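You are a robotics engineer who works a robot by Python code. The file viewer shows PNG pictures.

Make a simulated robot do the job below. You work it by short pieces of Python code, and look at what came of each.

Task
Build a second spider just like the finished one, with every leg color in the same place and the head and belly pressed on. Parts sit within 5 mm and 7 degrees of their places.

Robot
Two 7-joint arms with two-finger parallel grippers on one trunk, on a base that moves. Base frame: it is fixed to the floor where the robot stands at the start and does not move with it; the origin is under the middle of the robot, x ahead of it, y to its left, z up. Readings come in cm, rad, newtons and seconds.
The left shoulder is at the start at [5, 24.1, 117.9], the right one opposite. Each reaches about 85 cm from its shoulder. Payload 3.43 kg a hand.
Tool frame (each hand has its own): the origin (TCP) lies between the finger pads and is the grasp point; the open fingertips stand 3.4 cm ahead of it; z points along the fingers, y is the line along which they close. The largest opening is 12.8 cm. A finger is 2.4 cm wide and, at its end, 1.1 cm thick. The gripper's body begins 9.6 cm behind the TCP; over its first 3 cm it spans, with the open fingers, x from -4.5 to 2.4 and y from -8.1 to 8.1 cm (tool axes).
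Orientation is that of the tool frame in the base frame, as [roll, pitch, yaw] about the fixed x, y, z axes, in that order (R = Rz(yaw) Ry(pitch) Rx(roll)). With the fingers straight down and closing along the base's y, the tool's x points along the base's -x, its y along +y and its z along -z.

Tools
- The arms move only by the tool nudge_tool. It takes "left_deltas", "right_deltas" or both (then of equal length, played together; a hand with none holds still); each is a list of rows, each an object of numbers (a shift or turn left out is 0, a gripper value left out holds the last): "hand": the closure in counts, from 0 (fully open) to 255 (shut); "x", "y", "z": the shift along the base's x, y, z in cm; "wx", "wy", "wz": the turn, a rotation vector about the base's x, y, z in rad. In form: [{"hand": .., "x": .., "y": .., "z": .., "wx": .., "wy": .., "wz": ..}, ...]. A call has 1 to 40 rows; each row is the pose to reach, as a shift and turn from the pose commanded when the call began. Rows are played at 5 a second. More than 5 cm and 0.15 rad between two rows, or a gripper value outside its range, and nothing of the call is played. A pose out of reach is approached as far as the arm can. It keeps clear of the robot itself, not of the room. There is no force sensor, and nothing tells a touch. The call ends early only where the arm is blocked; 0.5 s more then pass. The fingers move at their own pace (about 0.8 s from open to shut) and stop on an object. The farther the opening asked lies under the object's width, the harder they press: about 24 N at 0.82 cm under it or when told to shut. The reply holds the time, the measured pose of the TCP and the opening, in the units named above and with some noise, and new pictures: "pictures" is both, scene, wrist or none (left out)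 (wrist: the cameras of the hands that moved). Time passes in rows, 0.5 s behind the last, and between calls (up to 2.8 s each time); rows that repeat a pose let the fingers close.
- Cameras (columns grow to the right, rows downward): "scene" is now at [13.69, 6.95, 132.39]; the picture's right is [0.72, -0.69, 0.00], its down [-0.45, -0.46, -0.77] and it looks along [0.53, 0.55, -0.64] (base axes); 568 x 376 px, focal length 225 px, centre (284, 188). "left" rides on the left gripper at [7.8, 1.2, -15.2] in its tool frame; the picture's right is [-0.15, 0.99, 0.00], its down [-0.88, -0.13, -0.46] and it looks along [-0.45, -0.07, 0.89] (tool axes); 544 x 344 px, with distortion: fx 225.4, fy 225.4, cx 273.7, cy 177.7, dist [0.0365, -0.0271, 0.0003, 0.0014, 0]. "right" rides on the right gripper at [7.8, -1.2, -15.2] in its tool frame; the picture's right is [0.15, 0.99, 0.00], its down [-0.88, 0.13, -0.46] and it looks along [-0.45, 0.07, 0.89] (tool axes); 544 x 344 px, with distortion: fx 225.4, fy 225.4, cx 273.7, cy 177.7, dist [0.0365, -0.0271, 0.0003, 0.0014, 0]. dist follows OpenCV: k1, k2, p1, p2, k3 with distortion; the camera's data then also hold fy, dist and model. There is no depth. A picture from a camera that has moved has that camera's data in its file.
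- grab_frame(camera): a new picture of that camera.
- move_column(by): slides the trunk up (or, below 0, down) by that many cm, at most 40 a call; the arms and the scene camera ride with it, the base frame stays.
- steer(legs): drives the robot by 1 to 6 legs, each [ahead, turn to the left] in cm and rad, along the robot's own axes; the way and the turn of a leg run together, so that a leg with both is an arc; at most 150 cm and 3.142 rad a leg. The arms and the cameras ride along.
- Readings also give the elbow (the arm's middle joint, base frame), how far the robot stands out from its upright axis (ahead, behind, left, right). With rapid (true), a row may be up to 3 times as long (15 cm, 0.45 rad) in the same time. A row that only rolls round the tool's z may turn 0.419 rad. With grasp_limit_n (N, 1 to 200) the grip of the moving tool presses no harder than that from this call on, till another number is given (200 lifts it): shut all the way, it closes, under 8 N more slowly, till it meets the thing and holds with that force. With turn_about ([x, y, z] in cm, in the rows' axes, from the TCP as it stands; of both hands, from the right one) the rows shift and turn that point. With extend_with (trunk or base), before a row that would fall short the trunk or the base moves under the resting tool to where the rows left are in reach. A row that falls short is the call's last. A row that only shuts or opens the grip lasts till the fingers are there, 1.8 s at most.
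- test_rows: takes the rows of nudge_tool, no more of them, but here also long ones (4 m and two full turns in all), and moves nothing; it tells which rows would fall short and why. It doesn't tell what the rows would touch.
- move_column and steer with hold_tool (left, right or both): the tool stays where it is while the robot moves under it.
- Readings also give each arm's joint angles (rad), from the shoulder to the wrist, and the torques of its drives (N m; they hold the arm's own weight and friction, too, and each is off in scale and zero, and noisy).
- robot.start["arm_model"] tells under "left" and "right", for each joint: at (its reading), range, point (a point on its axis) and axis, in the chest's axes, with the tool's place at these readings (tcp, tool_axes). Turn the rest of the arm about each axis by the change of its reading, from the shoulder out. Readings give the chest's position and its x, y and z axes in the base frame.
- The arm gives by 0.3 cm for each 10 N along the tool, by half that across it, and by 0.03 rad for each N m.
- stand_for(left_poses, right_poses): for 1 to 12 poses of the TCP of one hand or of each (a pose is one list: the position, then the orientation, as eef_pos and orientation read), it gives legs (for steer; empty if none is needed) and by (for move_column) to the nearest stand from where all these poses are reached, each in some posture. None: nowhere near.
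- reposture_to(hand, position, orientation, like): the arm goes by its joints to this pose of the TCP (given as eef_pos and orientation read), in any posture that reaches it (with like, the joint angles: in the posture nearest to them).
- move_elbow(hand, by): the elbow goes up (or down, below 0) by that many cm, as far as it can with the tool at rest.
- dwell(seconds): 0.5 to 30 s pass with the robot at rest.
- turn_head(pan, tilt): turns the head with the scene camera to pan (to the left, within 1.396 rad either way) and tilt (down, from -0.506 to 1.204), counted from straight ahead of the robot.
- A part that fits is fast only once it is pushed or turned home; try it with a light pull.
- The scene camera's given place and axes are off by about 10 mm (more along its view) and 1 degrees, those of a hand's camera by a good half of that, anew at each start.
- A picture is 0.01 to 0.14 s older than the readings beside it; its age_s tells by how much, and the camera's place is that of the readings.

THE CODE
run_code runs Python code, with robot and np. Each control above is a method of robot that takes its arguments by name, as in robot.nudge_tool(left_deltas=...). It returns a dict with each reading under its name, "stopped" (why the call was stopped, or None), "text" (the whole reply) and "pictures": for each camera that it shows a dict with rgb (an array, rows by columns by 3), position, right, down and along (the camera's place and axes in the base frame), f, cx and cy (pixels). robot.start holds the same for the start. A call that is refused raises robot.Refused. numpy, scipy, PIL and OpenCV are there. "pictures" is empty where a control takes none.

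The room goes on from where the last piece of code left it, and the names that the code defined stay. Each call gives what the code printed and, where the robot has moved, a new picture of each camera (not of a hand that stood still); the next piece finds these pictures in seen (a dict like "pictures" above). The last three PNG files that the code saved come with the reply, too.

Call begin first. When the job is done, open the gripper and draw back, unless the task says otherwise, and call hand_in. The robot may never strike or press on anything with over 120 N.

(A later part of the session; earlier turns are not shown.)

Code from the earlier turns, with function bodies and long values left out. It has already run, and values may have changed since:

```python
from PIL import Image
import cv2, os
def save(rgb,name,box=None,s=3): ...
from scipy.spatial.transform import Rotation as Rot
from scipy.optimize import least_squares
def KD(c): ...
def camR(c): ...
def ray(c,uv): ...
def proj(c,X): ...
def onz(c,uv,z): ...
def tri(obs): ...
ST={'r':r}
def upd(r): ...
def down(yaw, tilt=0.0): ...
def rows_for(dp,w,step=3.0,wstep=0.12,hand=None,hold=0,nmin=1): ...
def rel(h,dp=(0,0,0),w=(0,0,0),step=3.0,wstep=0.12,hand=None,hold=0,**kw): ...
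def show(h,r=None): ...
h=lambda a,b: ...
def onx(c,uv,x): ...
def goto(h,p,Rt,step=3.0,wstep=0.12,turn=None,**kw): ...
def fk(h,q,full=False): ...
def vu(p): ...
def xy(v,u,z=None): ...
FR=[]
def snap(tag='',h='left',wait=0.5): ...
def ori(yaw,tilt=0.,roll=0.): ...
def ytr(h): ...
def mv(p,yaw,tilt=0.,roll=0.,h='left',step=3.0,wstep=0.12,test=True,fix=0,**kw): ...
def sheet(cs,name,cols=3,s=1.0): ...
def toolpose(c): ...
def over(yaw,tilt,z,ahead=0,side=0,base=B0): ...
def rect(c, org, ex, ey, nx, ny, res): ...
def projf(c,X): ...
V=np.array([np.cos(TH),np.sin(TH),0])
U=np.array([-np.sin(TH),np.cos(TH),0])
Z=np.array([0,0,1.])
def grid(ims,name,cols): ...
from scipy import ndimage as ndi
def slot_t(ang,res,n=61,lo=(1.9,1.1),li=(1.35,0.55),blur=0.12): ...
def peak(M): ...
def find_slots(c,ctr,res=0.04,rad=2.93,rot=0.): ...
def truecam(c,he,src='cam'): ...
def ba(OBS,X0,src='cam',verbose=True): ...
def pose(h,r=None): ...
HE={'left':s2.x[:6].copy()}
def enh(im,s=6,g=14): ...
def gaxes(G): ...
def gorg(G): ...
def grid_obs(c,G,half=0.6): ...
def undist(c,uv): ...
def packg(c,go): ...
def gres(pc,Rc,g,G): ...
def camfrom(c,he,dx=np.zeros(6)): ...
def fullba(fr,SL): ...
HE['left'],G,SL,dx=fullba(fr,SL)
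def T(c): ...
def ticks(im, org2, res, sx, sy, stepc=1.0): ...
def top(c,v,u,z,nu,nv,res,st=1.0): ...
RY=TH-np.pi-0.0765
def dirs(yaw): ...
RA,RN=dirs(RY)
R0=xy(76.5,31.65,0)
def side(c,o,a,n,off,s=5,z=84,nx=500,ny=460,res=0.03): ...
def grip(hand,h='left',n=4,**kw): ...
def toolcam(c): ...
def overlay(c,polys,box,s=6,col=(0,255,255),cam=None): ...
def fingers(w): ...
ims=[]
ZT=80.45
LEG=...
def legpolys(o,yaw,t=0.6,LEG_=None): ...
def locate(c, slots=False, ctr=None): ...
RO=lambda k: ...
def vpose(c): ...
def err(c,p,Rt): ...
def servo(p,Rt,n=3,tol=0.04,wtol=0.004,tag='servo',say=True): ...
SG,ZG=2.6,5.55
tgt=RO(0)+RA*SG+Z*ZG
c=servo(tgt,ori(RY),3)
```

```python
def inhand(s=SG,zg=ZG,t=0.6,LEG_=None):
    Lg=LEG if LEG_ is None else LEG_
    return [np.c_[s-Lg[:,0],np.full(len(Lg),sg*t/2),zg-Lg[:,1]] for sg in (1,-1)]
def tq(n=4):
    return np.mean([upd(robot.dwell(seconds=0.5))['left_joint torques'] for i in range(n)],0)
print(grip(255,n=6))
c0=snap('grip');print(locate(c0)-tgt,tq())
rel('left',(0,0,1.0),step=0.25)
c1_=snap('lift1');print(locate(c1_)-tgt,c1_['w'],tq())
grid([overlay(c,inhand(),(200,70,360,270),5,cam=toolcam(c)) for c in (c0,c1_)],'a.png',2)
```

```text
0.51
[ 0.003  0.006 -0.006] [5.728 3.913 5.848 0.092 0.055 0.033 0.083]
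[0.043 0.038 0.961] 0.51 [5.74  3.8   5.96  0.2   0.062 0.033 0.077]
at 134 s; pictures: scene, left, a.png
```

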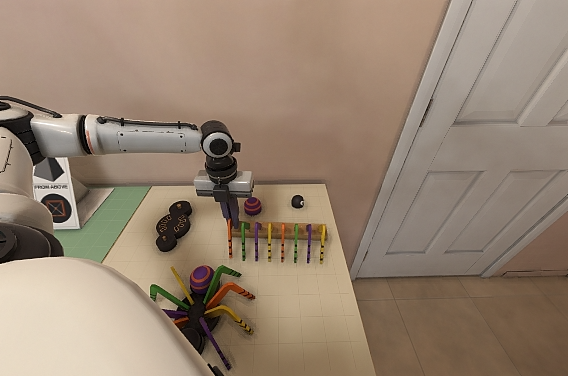

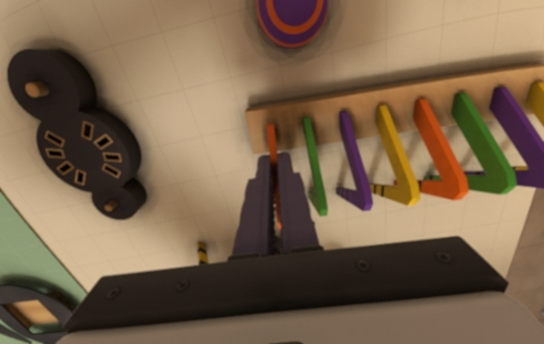

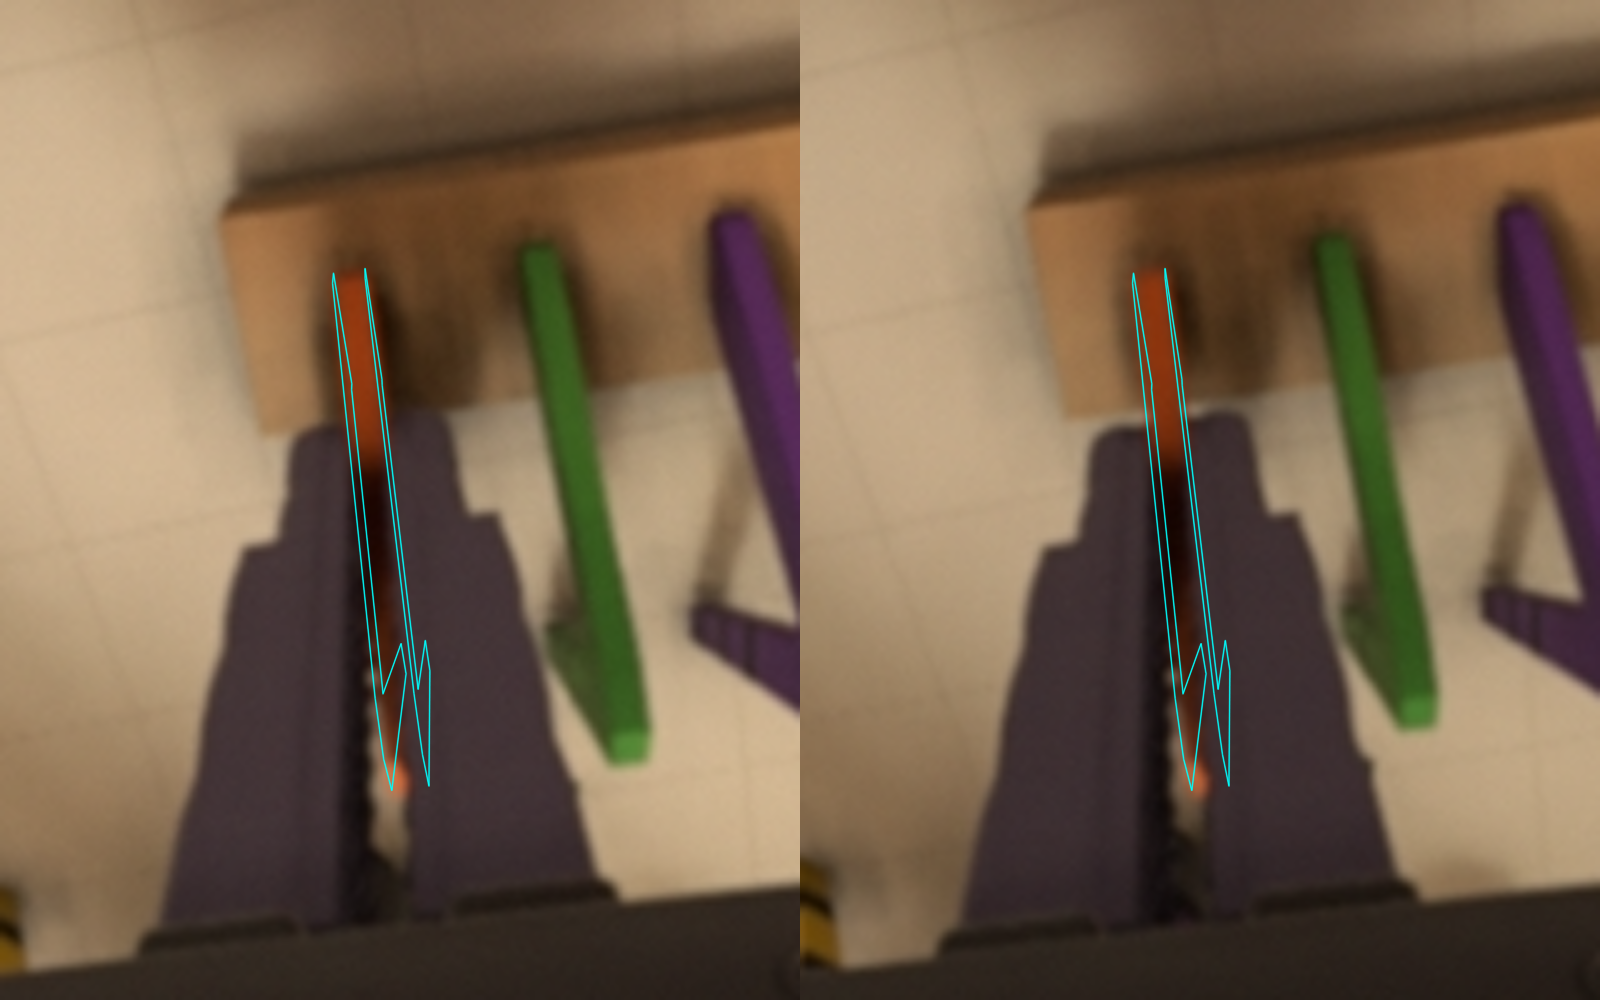

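```python
rel('left',(0,0,2.0),step=0.4)
rel('left',(0,0,9.5),step=2)
mv(RO(0)+RA*6+Z*18,RY)
ca=snap('slot');locate(ca)
im1=ticks(rect(T(ca),RO(0),RN,RA,500,500,0.015),(0,0),0.015,1,1,0.5)
ok=mv(xy(58,24,112),-1.2);show('left')
cs_=snap('tab','scene');cb=snap('tab')
uv=projf(cs_,[cb['p']])[0];print(uv)
b=(int(uv[0])-50,int(uv[1])-40,int(uv[0])+70,int(uv[1])+80)
save(cs_['rgb'],'b.png',b,8)
Image.fromarray(im1).save('a.png')
```

```text
left [ 45.27  43.45 112.37] [-3.14  -0.002  1.937] w 0.51 q [ 1.885  1.211 -1.196  2.218  2.105 -2.012  0.4  ] elb [44.28, 70.28, 122.31]
[255.271 174.907]
at 142 s; pictures: scene, left, b.png, a.png
```

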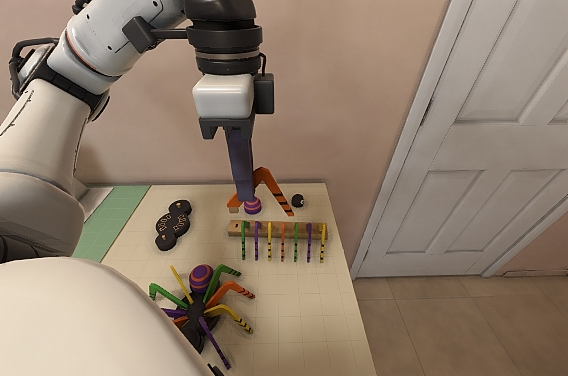

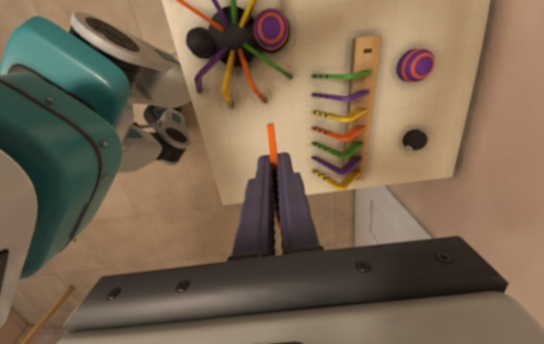

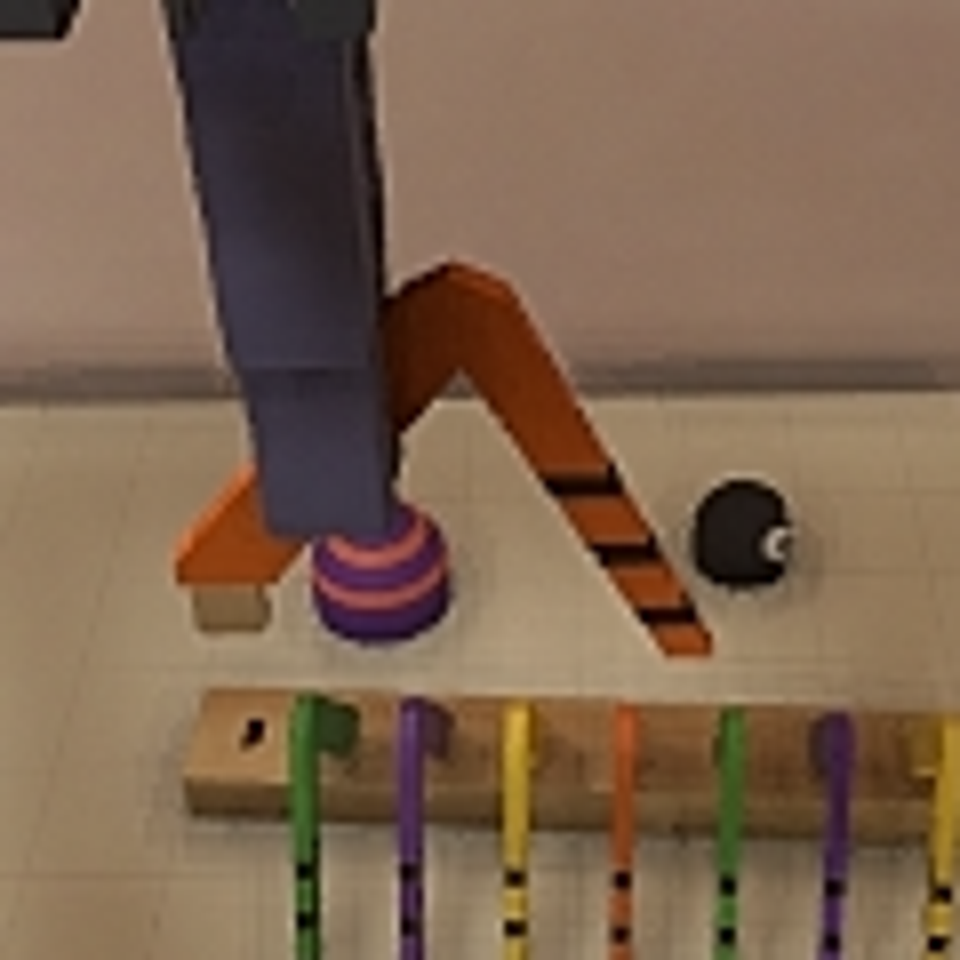

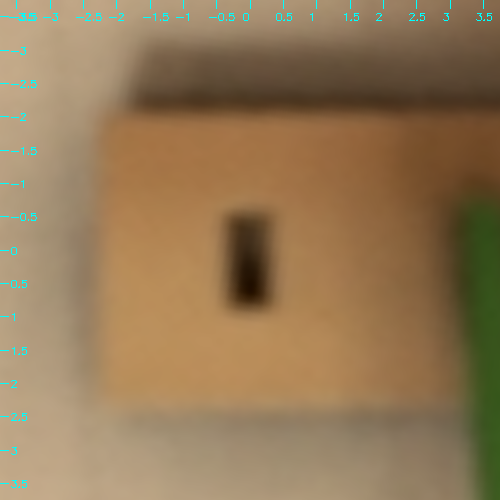

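```python
o=cb['p']+cb['R']@np.array([SG,0,ZG]);a=-cb['R'][:,0];n=cb['R'][:,1]
# shift the scene camera so that the known corners of the leg agree
pts=np.array([(-0.7,0),(10.0,-2.35),(9.1,-2.35),(5.2,5.35)]);uvs=np.array([(178,583),(712,657),(668,657),(462,370)])/8+b[:2]-0.44
sgn=np.sign((cs_['position']-o)@n)
X=o+pts[:,:1]*a+pts[:,1:]*Z+sgn*0.3*n
def f(d):
    q=dict(cs_);q['position']=cs_['position']+d;return (projf(q,X)-uvs).ravel()
s=least_squares(f,np.zeros(3));print(s.x,s.fun)
q=dict(cs_);q['position']=cs_['position']+s.x
Image.fromarray(ticks(rect(q,o+sgn*0.3*n+a*4.5+Z*2.5,a,-Z,900,800,0.015),(4.5,2.5),0.015,1,-1,0.5)).save('a.png')
BC=SL.mean(0);print(BC,vu(BC));d=SL-BC
an=np.degrees(np.arctan2(d[:,1],d[:,0]));print(np.linalg.norm(d[:,:2],axis=1),an,np.diff(an)%360)
ims=[rect(T(i),BC,-U,-V,700,700,0.013).astype(float) for i in (7,8,10,11,12,13,14)]
Image.fromarray(ticks(np.clip(np.mean(ims,0)*1.6,0,255).astype(np.uint8),(0,0),0.013,-1,-1,0.5)).save('b.png')
```

```text
[ 1.007 -1.315  0.09 ] [ 0.257  0.034  0.022  0.021  0.142  0.089 -0.375 -0.126]
[54.461 75.982 80.455] [78.201 51.224]
[2.891 2.891 2.894 2.892 2.893 2.893 2.892 2.892] [ -19.161  -52.184  -86.15  -119.142  160.824  127.804   93.841   60.81 ] [326.977 326.034 327.008 279.965 326.98  326.037 326.969]
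at 142 s; pictures: a.png, b.png
```

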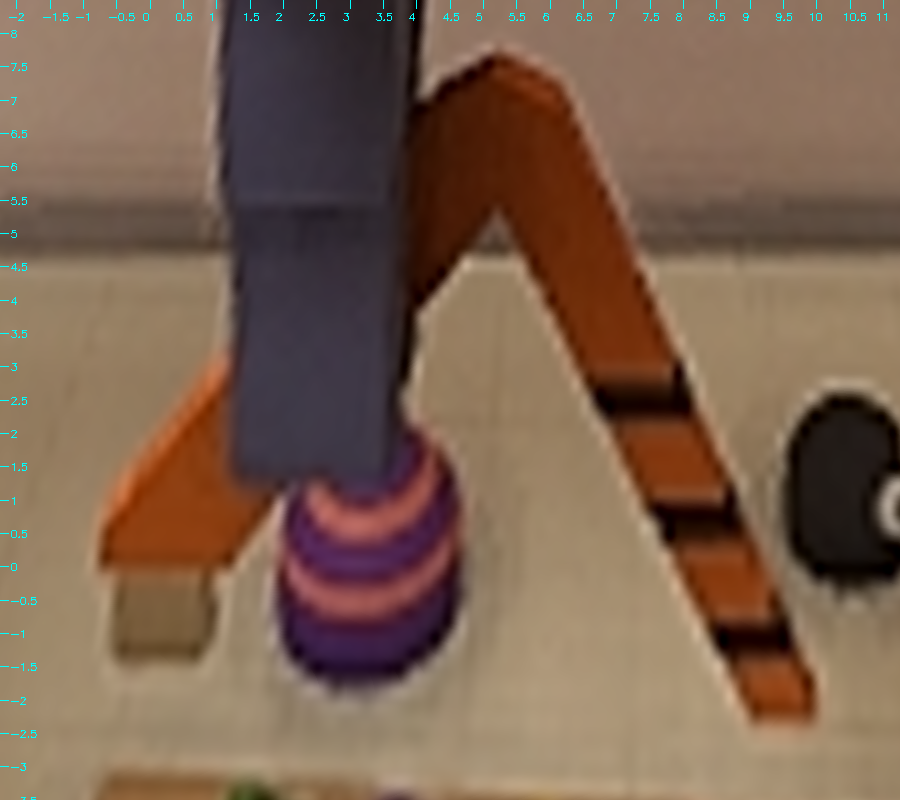

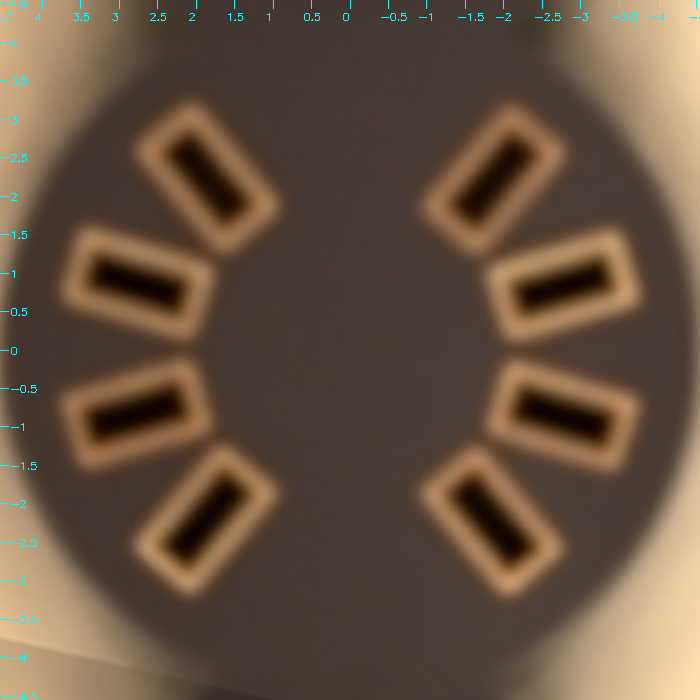

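```python
BODY=dict(c=np.r_[BC[:2],ZT],th=np.radians(20.83))
SA=np.radians([-40,-73,-107,-140,140,107,73,40])
def slotpose(k,B=None):
    B=B or BODY;y=B['th']+SA[k];return B['c']+2.895*dirs(y)[0],y
def peg_px(cam,X,r=1.0):
    uv=projf(cam,X)[0];d=np.linalg.norm(np.array(X)-cam['position']);R=int(np.ceil(r*225/d))+1
    x,y=int(round(uv[0])),int(round(uv[1]))
    if x-R<0 or y-R<0 or x+R>543 or y+R>343: return None
    pa=cam['rgb'][y-R:y+R+1,x-R:x+R+1].astype(float);s=pa[...,0]-pa[...,2]*1.15
    if s.max()<35: return None
    m=np.clip(s-0.6*s.max(),0,None);lab,n=ndi.label(m>0);m=m*(lab==lab.flat[np.argmax(s)])
    if m[0].any() or m[-1].any() or m[:,0].any() or m[:,-1].any(): return None
    cy,cx=ndi.center_of_mass(m);return np.array([x-R+cx,y-R+cy])
PEG={}
for nm,r_ in (('head',-6.3),('belly',6.7)):
    X=BODY['c']+dirs(BODY['th'])[0]*r_+Z*1.5
    for it in range(3):
        ob=[(T(i),peg_px(T(i),X,1.3)) for i in list(range(1,16))+[17,18,19,24,27,28,30]];ob=[o for o in ob if o[1] is not None]
        X,e=tri(ob)
    PEG[nm]=X;a,n=dirs(BODY['th']);print(nm,X,(X-BODY['c'])@np.array([a,n,Z]).T,e)
grid([side(i,BODY['c'],*dirs(BODY['th']),0,s=0,z=81,nx=800,ny=300) for i in (18,19,23,24)],'a.png',2)
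o,y=slotpose(1)
mv(xy(70,40,102),y)
mv(o+dirs(y)[0]*(SG-0.18)+Z*(ZG+12),y)
mv(o+dirs(y)[0]*(SG-0.18)+Z*(ZG+4),y);show('left')
c=snap('pre');locate(c)
def slotpolys(B=None):
    out=[]
    for k in range(8):
        o,y=slotpose(k,B);a,n=dirs(y)
        out.append([o+a*i*0.95+n*j*0.55 for i,j in [(1,1),(1,-1),(-1,-1),(-1,1),(1,1)]])
    return out
Image.fromarray(overlay(c,slotpolys(),(170,50,380,200),6)).save('b.png')
```

```text
head [48.861 73.853 81.409] [-5.991  0.002  0.959] [[0.1, 0.0], [-0.1, -0.1], [-0.1, 0.1], [-0.0, 0.1], [0.1, 0.0], [-0.0, -0.0], [-0.1, 0.3], [-0.2, 0.0], [-0.3, -0.1], [-0.0, 0.1], [-0.0, -0.1], [0.1, 0.0], [-0.1, -0.0], [0.1, 0.1], [-0.0, -0.1], [-0.0, -0.0], [0.3, -0.0], [-0.4, 0.1], [0.0, -0.1], [0.0, 0.1], [-0.1, 0.6]]
belly [60.716 78.372 81.423] [6.696 0.01  0.973] [[0.1, -0.0], [0.1, -0.1], [-0.2, 0.1], [-0.2, 0.1], [0.1, -0.1], [-0.2, -0.1], [-0.1, 0.1], [0.2, 0.2], [-0.2, 0.1], [0.1, -0.0], [-0.2, -0.2], [-0.0, -0.1], [-0.1, 0.1], [-0.2, 0.1], [0.1, 0.0], [-0.1, -0.4], [0.5, -0.0], [0.0, 0.2], [-0.4, 0.1], [-0.2, 0.6]]
left [57.81 71.81 89.86] [-3.14   0.003  2.233] w 0.51 q [ 1.412  1.838 -1.557  1.724  1.593 -1.428 -0.574] elb [29.2, 79.98, 117.99]
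at 148 s; pictures: scene, left, a.png, b.png
```

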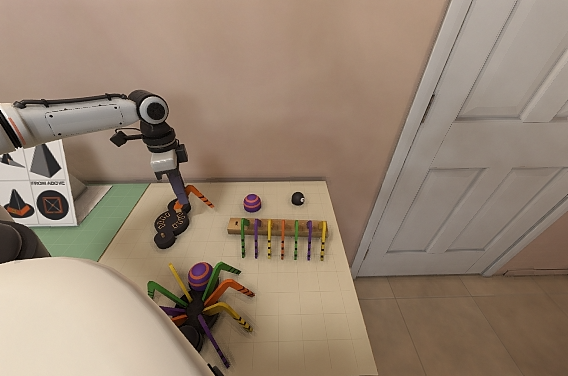

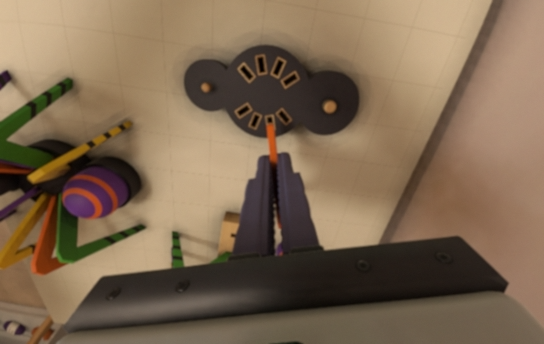

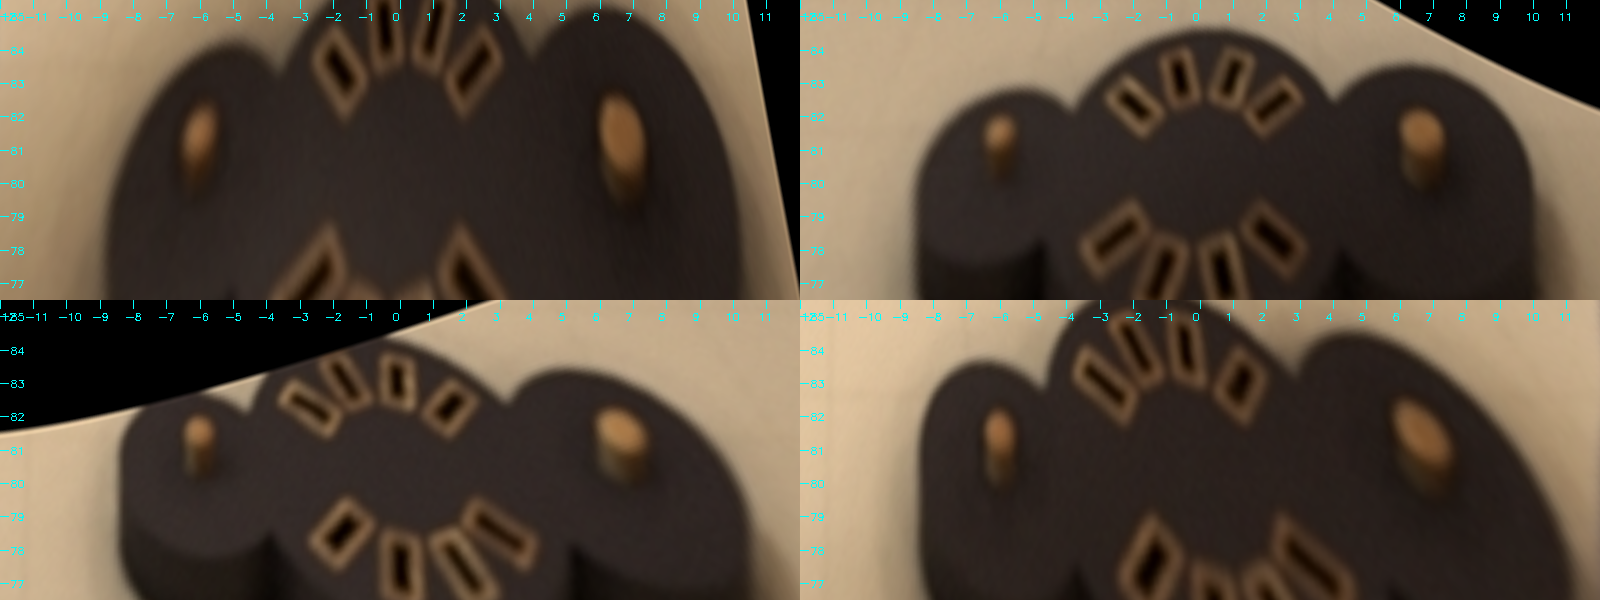

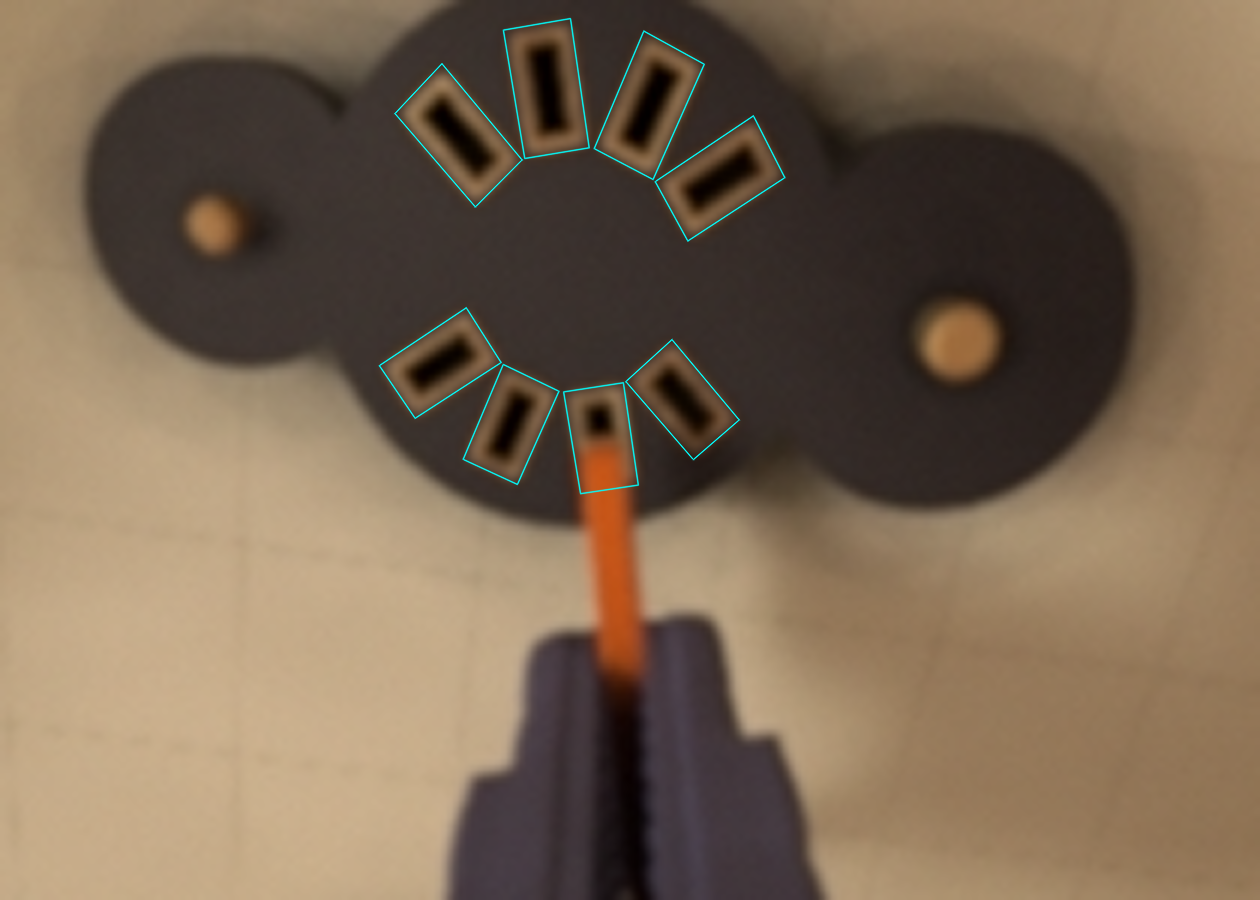

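```python
FILLED=set()
def pegpos(nm,B=None):
    B=B or BODY;return B['c']+dirs(B['th'])[0]*{'head':-6.0,'belly':6.7}[nm]+Z*0.965
def body_obs(c,B=None,skip=()):
    B=B or BODY;cam=T(c);ob=[];res=0.04
    t,m=slot_t(0,res)
    for k in range(8):
        if k in FILLED or k in skip: continue
        o,y=slotpose(k,B);a,n=dirs(y)
        im=rect(cam,o,a,-n,61+24,61+24,res)[...,0].astype(np.float32)
        M=np.nan_to_num(cv2.matchTemplate(im,t,cv2.TM_CCOEFF_NORMED,mask=(m>.5).astype(np.float32)),posinf=0,neginf=0)
        dx,dy,s=peak(M)
        if s>0.9: ob.append((k,o+a*(dx-12)*res-n*(dy-12)*res))
    for nm in ('head','belly'):
        if nm in FILLED or nm in skip: continue
        X=pegpos(nm,B);uv=peg_px(cam,X,1.2)
        if uv is not None:
            Y=onz(cam,uv,X[2])
            if np.linalg.norm(Y-X)<0.6: ob.append((nm,Y))
    return ob
def body_fit(c,skip=(),B=None):
    B=B or BODY;ob=body_obs(c,B,skip)
    if len(ob)<2: return None
    def f(x):
        b=dict(c=B['c']+[x[0],x[1],0],th=B['th']+x[2])
        return np.concatenate([((pegpos(k,b) if isinstance(k,str) else slotpose(k,b)[0])-X)[:2]/(0.03 if isinstance(k,str) else 0.015) for k,X in ob])
    s=least_squares(f,np.zeros(3),loss='cauchy')
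    return s.x,[k for k,_ in ob],float(np.abs(s.fun).max())
def hip(c):
    # hip tip of the held leg in the tool frame, from its colour
    cam=toolcam(c);res=0.02
    im=rect(cam,[SG,0,ZG-0.4],[0,1,0],[-1,0,0],81,141,res).astype(float)
    ref=np.median(im[65:85,33:48].reshape(-1,3),0)
    ch=lambda v:v/(v.sum(-1,keepdims=True)+1e-6)
    d=np.linalg.norm(ch(im)-ch(ref),axis=-1)
    col=d[:,36:45].mean(1);bg=np.median(col[:12]);i=70
    while i>0 and col[i]<bg/2: i-=1
    xe=SG+(70-(i+(col[i]-bg/2)/(col[i]-col[i+1]+1e-9)))*res
    row=d[int(i)+12:int(i)+30].mean(0);bg=np.median(np.r_[row[:8],row[-8:]]);w=np.clip(1-row/bg-0.3,0,0.4)
    return np.array([xe,((w*np.arange(81)).sum()/w.sum()-40)*res])
def legtarget(k,dz=0.):
    o,y=slotpose(k);return o+dirs(y)[0]*(SG-0.18)+Z*(ZG+dz),y
def report(k,tag='ins',tqn=0):
    c=snap(tag);locate(c);p,y=legtarget(k);dp,w=err(c,p,ori(y));A=ori(y).as_matrix();bf=body_fit(c,(k,))
    print(c['i'],'dz %.2f'%-dp[2],'xy',(dp@A)[:2],'w',w@A,'hip',hip(c),'body',None if bf is None else (bf[0],len(bf[1]),round(bf[2],1)),'g',c['w'],(tq(tqn) if tqn else ''))
    return c
print(hip(c0),hip(c1_),hip(cb),hip(c),body_fit(c,(1,)))
p,y=legtarget(1,2.0)
rel('left',(0,0,-2.0),step=0.7)
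c=servo(p,ori(y),3);cc=[report(1,tqn=4)]
for dz in (0.6,0.5):
    rel('left',(0,0,-dz),step=0.2);cc.append(report(1,tqn=4))
grid([overlay(c,slotpolys(),(220,70,330,180),5) for c in cc],'a.png',3)
```

```text
[3.383 0.092] [3.376 0.121] [3.377 0.023] [ 3.329 -0.035] (array([ 0.01 ,  0.002, -0.   ]), [0, 2, 3, 4, 5, 6, 7, 'head', 'belly'], 0.8781170010981517)
  err(tool axes) [ 0.131 -0.193 -0.031] [-0.001  0.003  0.001] n 92
  err(tool axes) [ 0.017 -0.133 -0.031] [-0.002  0.003  0.001] n 93
  err(tool axes) [ 0.085 -0.001 -0.033] [ 0.001 -0.005  0.001] n 92
  err(tool axes) [-0.021 -0.035 -0.039] [ 0.001 -0.005  0.001] n 95
50 dz 1.96 xy [-0.016 -0.033] w [ 0.001 -0.005  0.001] hip [3.516 0.049] body (array([0.011, 0.001, 0.   ]), 8, 0.4) g 0.51 [ 2.958  1.728  6.16  -0.492  0.065  0.003  0.087]
51 dz 1.43 xy [-0.024 -0.022] w [ 0.001 -0.005  0.001] hip [3.442 0.092] body (array([0.01 , 0.001, 0.   ]), 8, 0.8) g 0.51 [ 2.95   1.938  6.21  -0.425  0.05   0.     0.077]
52 dz 0.88 xy [-0.004  0.029] w [-0.001  0.002  0.001] hip [3.413 0.065] body (array([ 0.01 , -0.001,  0.   ]), 9, 0.6) g 0.51 [ 2.84   1.8    6.09  -0.47   0.098 -0.04   0.08 ]
at 162 s; pictures: scene, left, a.png
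```

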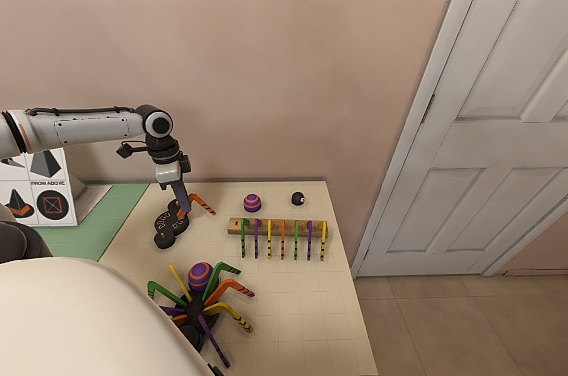

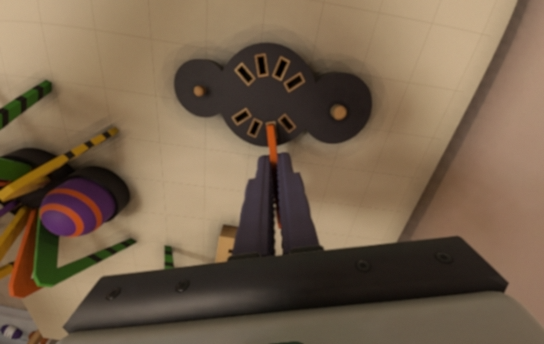

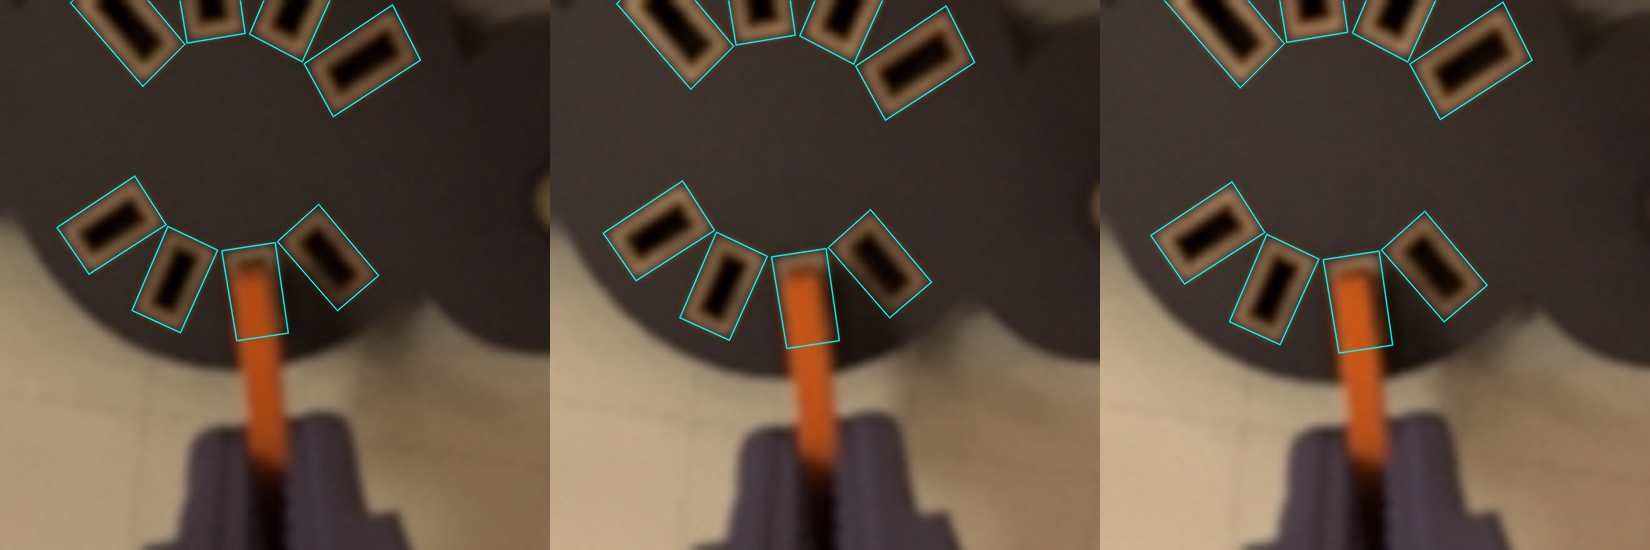

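```python
def jac(h='left'):
    r=ST['r'];q=np.array(r[h+'_joint angles']);C=np.array(r['chest axes']).T
    T0,A0=fk(h,q);J=np.zeros((6,7))
    for i in range(7):
        q2=q.copy();q2[i]+=1e-5;T1,A1=fk(h,q2)
        J[:3,i]=C@(T1-T0)/1e-5/100;J[3:,i]=C@Rot.from_matrix(A1@A0.T).as_rotvec()/1e-5
    return J
def force(t,t0):
    # force the hand exerts on the world, base axes (N)
    J=jac();return np.linalg.lstsq(J[:3].T[:4],(t-t0)[:4],rcond=None)[0]
t0=tq(8);cc=[];cmd=0.88
for dz in (0.3,0.3,0.28):
    rel('left',(0,0,-dz),step=0.15);cmd-=dz;print('cmd %.2f'%cmd);cc.append(report(1));t=tq(6);print('   F',force(t,t0),t-t0)
grid([overlay(c,slotpolys(),(220,70,330,180),5) for c in cc],'a.png',3)
```

```text
cmd 0.58
53 dz 0.52 xy [0.003 0.022] w [-0.002  0.002  0.001] hip [3.374 0.075] body (array([ 0.011, -0.002, -0.   ]), 9, 1.4) g 0.51 
   F [-0.489 -0.123  0.331] [-0.072  0.06  -0.012  0.092 -0.029  0.021 -0.017]
cmd 0.28
54 dz 0.34 xy [0.03  0.082] w [-0.001  0.002  0.001] hip [3.387 0.078] body (array([-0.007, -0.046, -0.005]), 9, 0.8) g 0.51 
   F [-0.721 -0.398  0.755] [0.028 0.027 0.045 0.209 0.068 0.052 0.001]
cmd 0.00
55 dz 0.04 xy [0.033 0.075] w [-0.002  0.002  0.001] hip [3.443 0.061] body (array([-0.003, -0.05 , -0.005]), 9, 0.8) g 0.51 
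   F [-0.392  0.112  0.628] [ 0.06   0.172  0.033 -0.001 -0.022  0.051 -0.014]
at 179 s; pictures: scene, left, a.png
```

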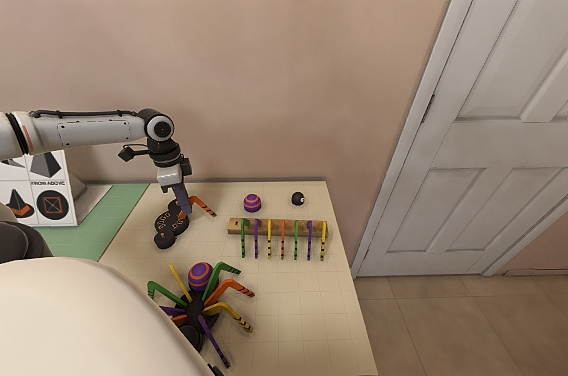

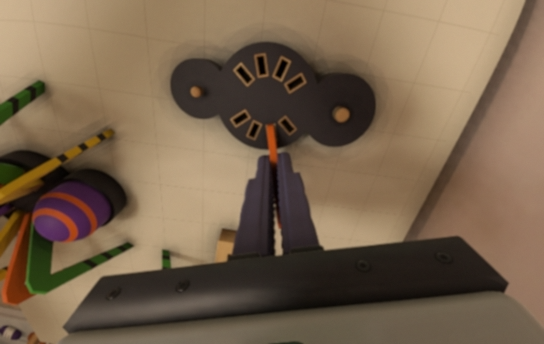

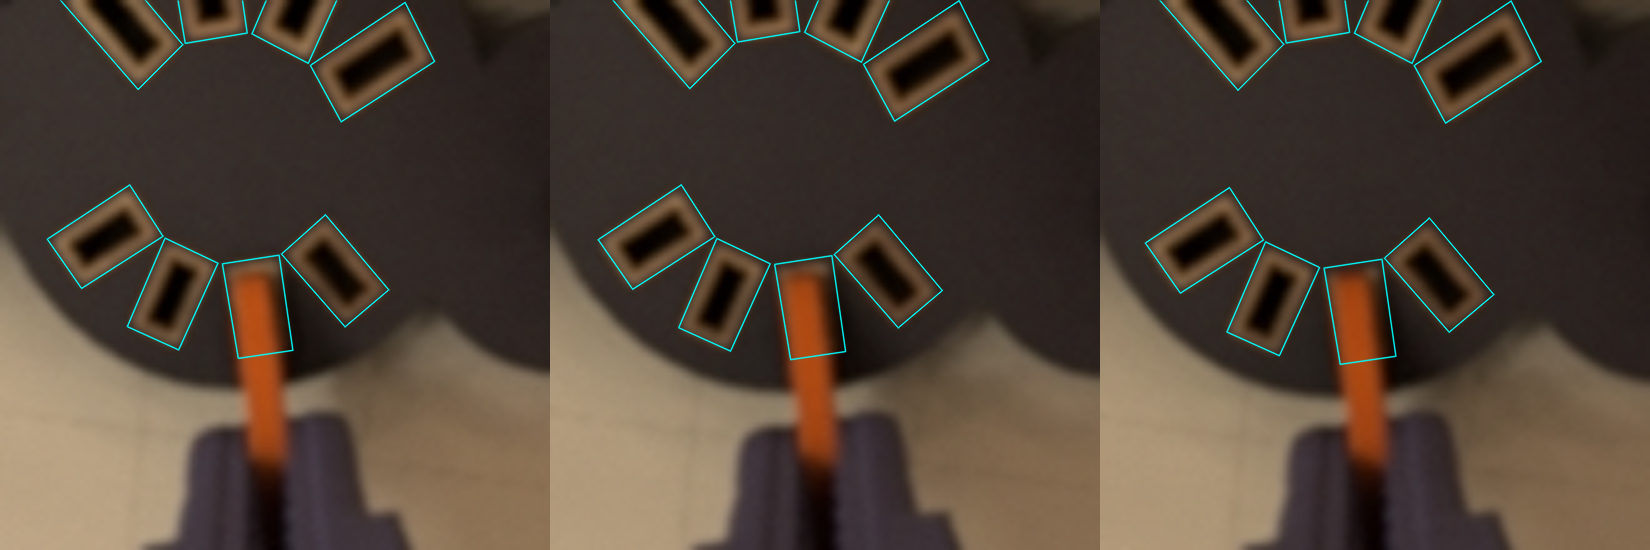

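```python
cc=[]
for dz in (0.15,0.15,0.15):
    rel('left',(0,0,-dz),step=0.15);cmd-=dz;print('cmd %.2f'%cmd);cc.append(report(1));t=tq(6);F=force(t,t0);print('   F',F,t-t0)
    if abs(F[2])>12: break
grid([overlay(c,slotpolys(),(220,70,330,180),5) for c in cc],'a.png',3)
```

```text
cmd -0.15
56 dz -0.02 xy [0.036 0.027] w [-0.001  0.001  0.001] hip [3.439 0.071] body (array([-0.005, -0.048, -0.004]), 9, 0.5) g 0.51 
   F [-0.736  0.107 -1.5  ] [-0.515  0.077 -0.738  0.057  0.001  0.022  0.003]
cmd -0.30
57 dz -0.03 xy [0.044 0.039] w [ 0.    -0.     0.001] hip [3.437 0.068] body (array([-0.007, -0.053, -0.004]), 9, 0.5) g 0.51 
   F [-0.518 -0.015 -4.099] [-0.958 -0.197 -1.527  0.1    0.018  0.099 -0.002]
cmd -0.45
58 dz -0.03 xy [0.041 0.029] w [-0.     0.     0.001] hip [3.44  0.065] body (array([-0.005, -0.048, -0.004]), 9, 0.4) g 0.51 
   F [-0.661  1.05  -9.673] [-2.303 -0.137 -3.478 -0.198 -0.165  0.158 -0.02 ]
at 190 s; pictures: scene, a.png
```

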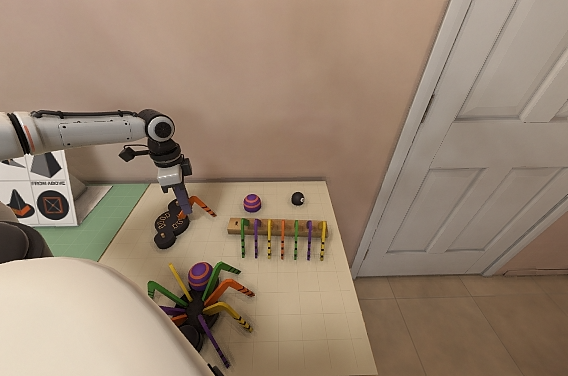

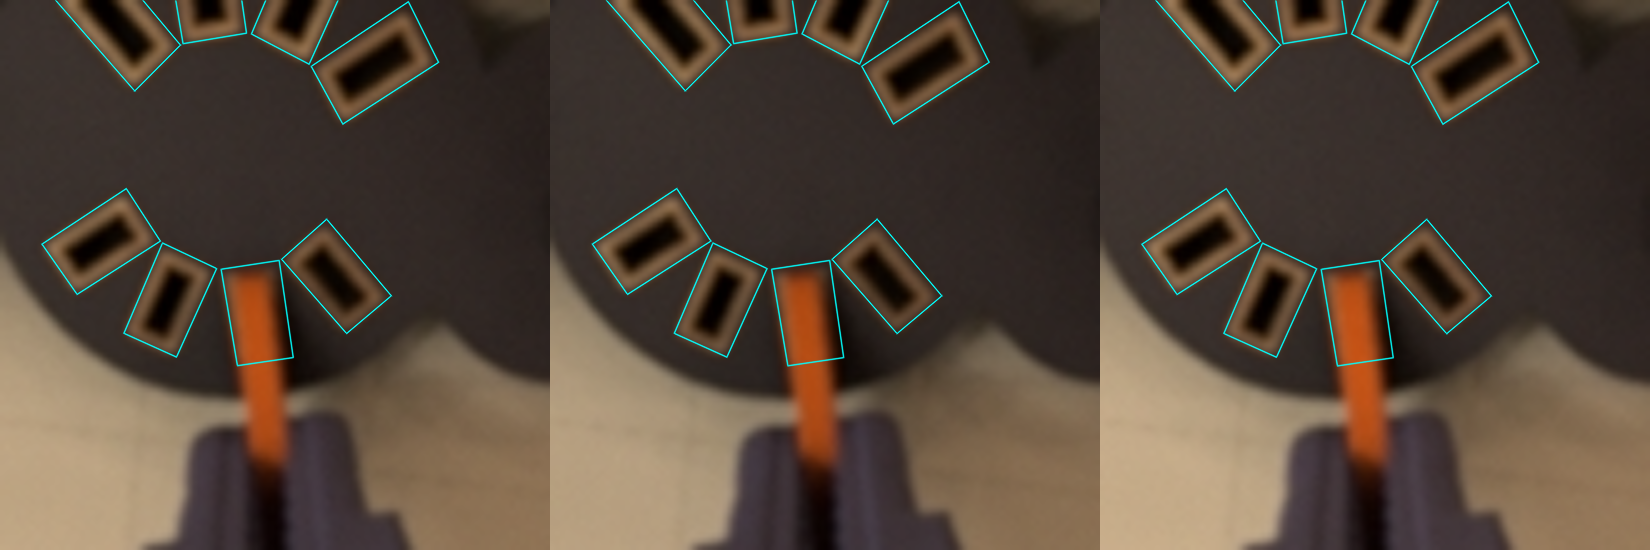

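```python
cc=[cc[-1]]
for dz in (-0.45,-0.35):
    rel('left',(0,0,-dz),step=0.15);cmd-=dz;print('cmd %.2f'%cmd);cc.append(report(1));t=tq(8);F=force(t,t0);print('   F',F,t-t0)
    print([(k,np.round(X-(pegpos(k) if isinstance(k,str) else slotpose(k)[0]),2)[:2]) for k,X in body_obs(cc[-1],skip=(1,))])
grid([overlay(c,slotpolys(),(220,40,330,180),5) for c in cc],'a.png',3)
```

```text
cmd 0.00
59 dz -0.03 xy [0.032 0.026] w [-0.001  0.002  0.001] hip [3.443 0.067] body (array([-0.003, -0.048, -0.004]), 9, 0.5) g 0.51 
   F [-0.593 -0.02  -0.763] [-0.25   0.059 -0.486  0.079  0.     0.05  -0.012]
[(0, array([-0.01, -0.05])), (2, array([-0.02, -0.05])), (3, array([-0.02, -0.04])), (4, array([ 0.  , -0.03])), (5, array([ 0.01, -0.04])), (6, array([ 0.01, -0.05])), (7, array([ 0.01, -0.06])), ('head', array([-0.01, -0.04])), ('belly', array([ 0.02, -0.07]))]
cmd 0.35
60 dz 0.30 xy [0.031 0.034] w [-0.001  0.002  0.001] hip [3.401 0.082] body (array([-0.007, -0.051, -0.005]), 9, 0.6) g 0.51 
   F [-0.108  0.184  0.187] [ 0.011  0.114 -0.007 -0.054 -0.04   0.049 -0.011]
[(0, array([-0.01, -0.06])), (2, array([-0.02, -0.06])), (3, array([-0.02, -0.05])), (4, array([ 0.  , -0.04])), (5, array([ 0.01, -0.04])), (6, array([ 0.01, -0.05])), (7, array([ 0.01, -0.06])), ('head', array([-0.04, -0.04])), ('belly', array([ 0.  , -0.07]))]
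at 201 s; pictures: scene, left, a.png
```

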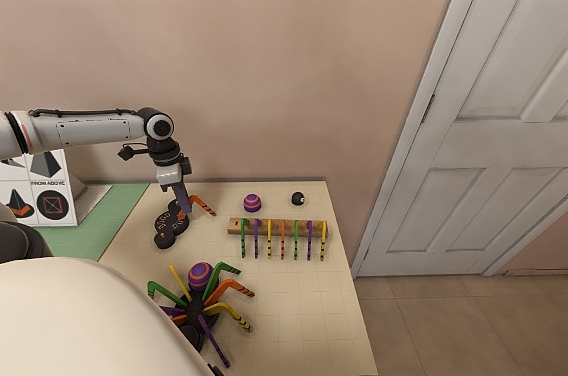

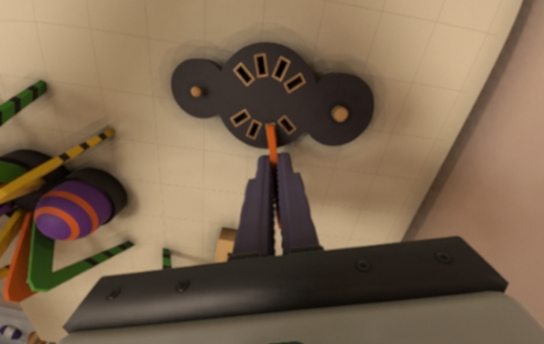

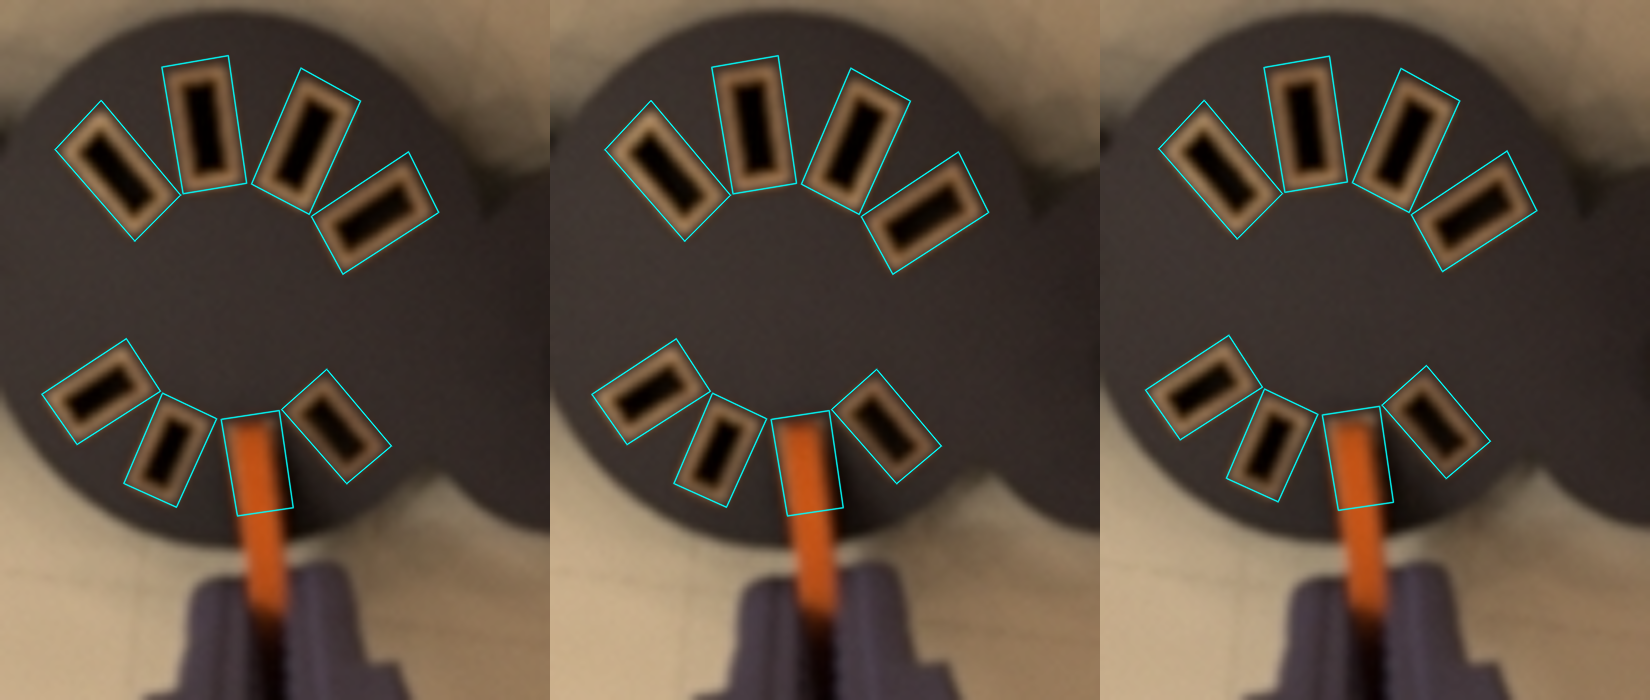

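```python
cc=[]
for dz in (0.8,0.2,0.2,-0.85,-0.35):
    rel('left',(0,0,-dz),step=0.15);cmd-=dz;print('cmd %.2f'%cmd);cc.append(report(1));t=tq(6);F=force(t,t0);print('   F',F,t-t0)
print([(k,np.round(X-(pegpos(k) if isinstance(k,str) else slotpose(k)[0]),2)[:2]) for k,X in body_obs(cc[-1],skip=(1,))])
grid([overlay(c,slotpolys(),(220,40,330,180),5) for c in cc[2:]],'a.png',3)
```

```text
cmd -0.45
61 dz -0.04 xy [-0.011  0.031] w [0.    0.    0.002] hip [3.441 0.071] body (array([-0.009, -0.047, -0.004]), 9, 0.4) g 0.51 
   F [ 0.222  0.128 -7.915] [-1.563 -0.567 -2.562  0.01  -0.05   0.312 -0.01 ]
cmd -0.65
62 dz -0.04 xy [-0.002  0.036] w [0.001 0.001 0.003] hip [3.436 0.066] body (array([-0.01 , -0.053, -0.004]), 9, 0.6) g 0.51 
   F [  0.581  -0.152 -12.23 ] [-2.348 -1.085 -3.802  0.117 -0.027  0.482 -0.022]
cmd -0.85
63 dz -0.04 xy [0.019 0.047] w [ 0.003  0.002 -0.003] hip [3.449 0.05 ] body (array([-0.003, -0.053, -0.005]), 9, 0.7) g 0.51 
   F [  1.657  -0.569 -16.642] [-2.92  -1.797 -4.873  0.19  -0.115  0.631 -0.062]
cmd -0.00
64 dz -0.03 xy [0.005 0.084] w [ 0.001  0.001 -0.006] hip [3.452 0.048] body (array([-0.002, -0.05 , -0.004]), 9, 0.5) g 0.51 
   F [-1.143  0.259  1.143] [-0.137  0.4    0.013  0.025 -0.042  0.044 -0.014]
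cmd 0.35
65 dz 0.34 xy [0.002 0.069] w [ 0.001  0.003 -0.006] hip [3.444 0.073] body (array([ 0.004, -0.054, -0.004]), 9, 1.0) g 0.51 
   F [-1.621  0.992  1.175] [-0.3    0.803 -0.22  -0.178 -0.167 -0.147 -0.012]
[(0, array([-0.  , -0.06])), (2, array([-0.01, -0.06])), (3, array([-0.01, -0.05])), (4, array([ 0.01, -0.04])), (5, array([ 0.02, -0.04])), (6, array([ 0.02, -0.05])), (7, array([ 0.01, -0.06])), ('head', array([-0.02, -0.03])), ('belly', array([ 0.01, -0.05]))]
at 224 s; pictures: scene, a.png
```

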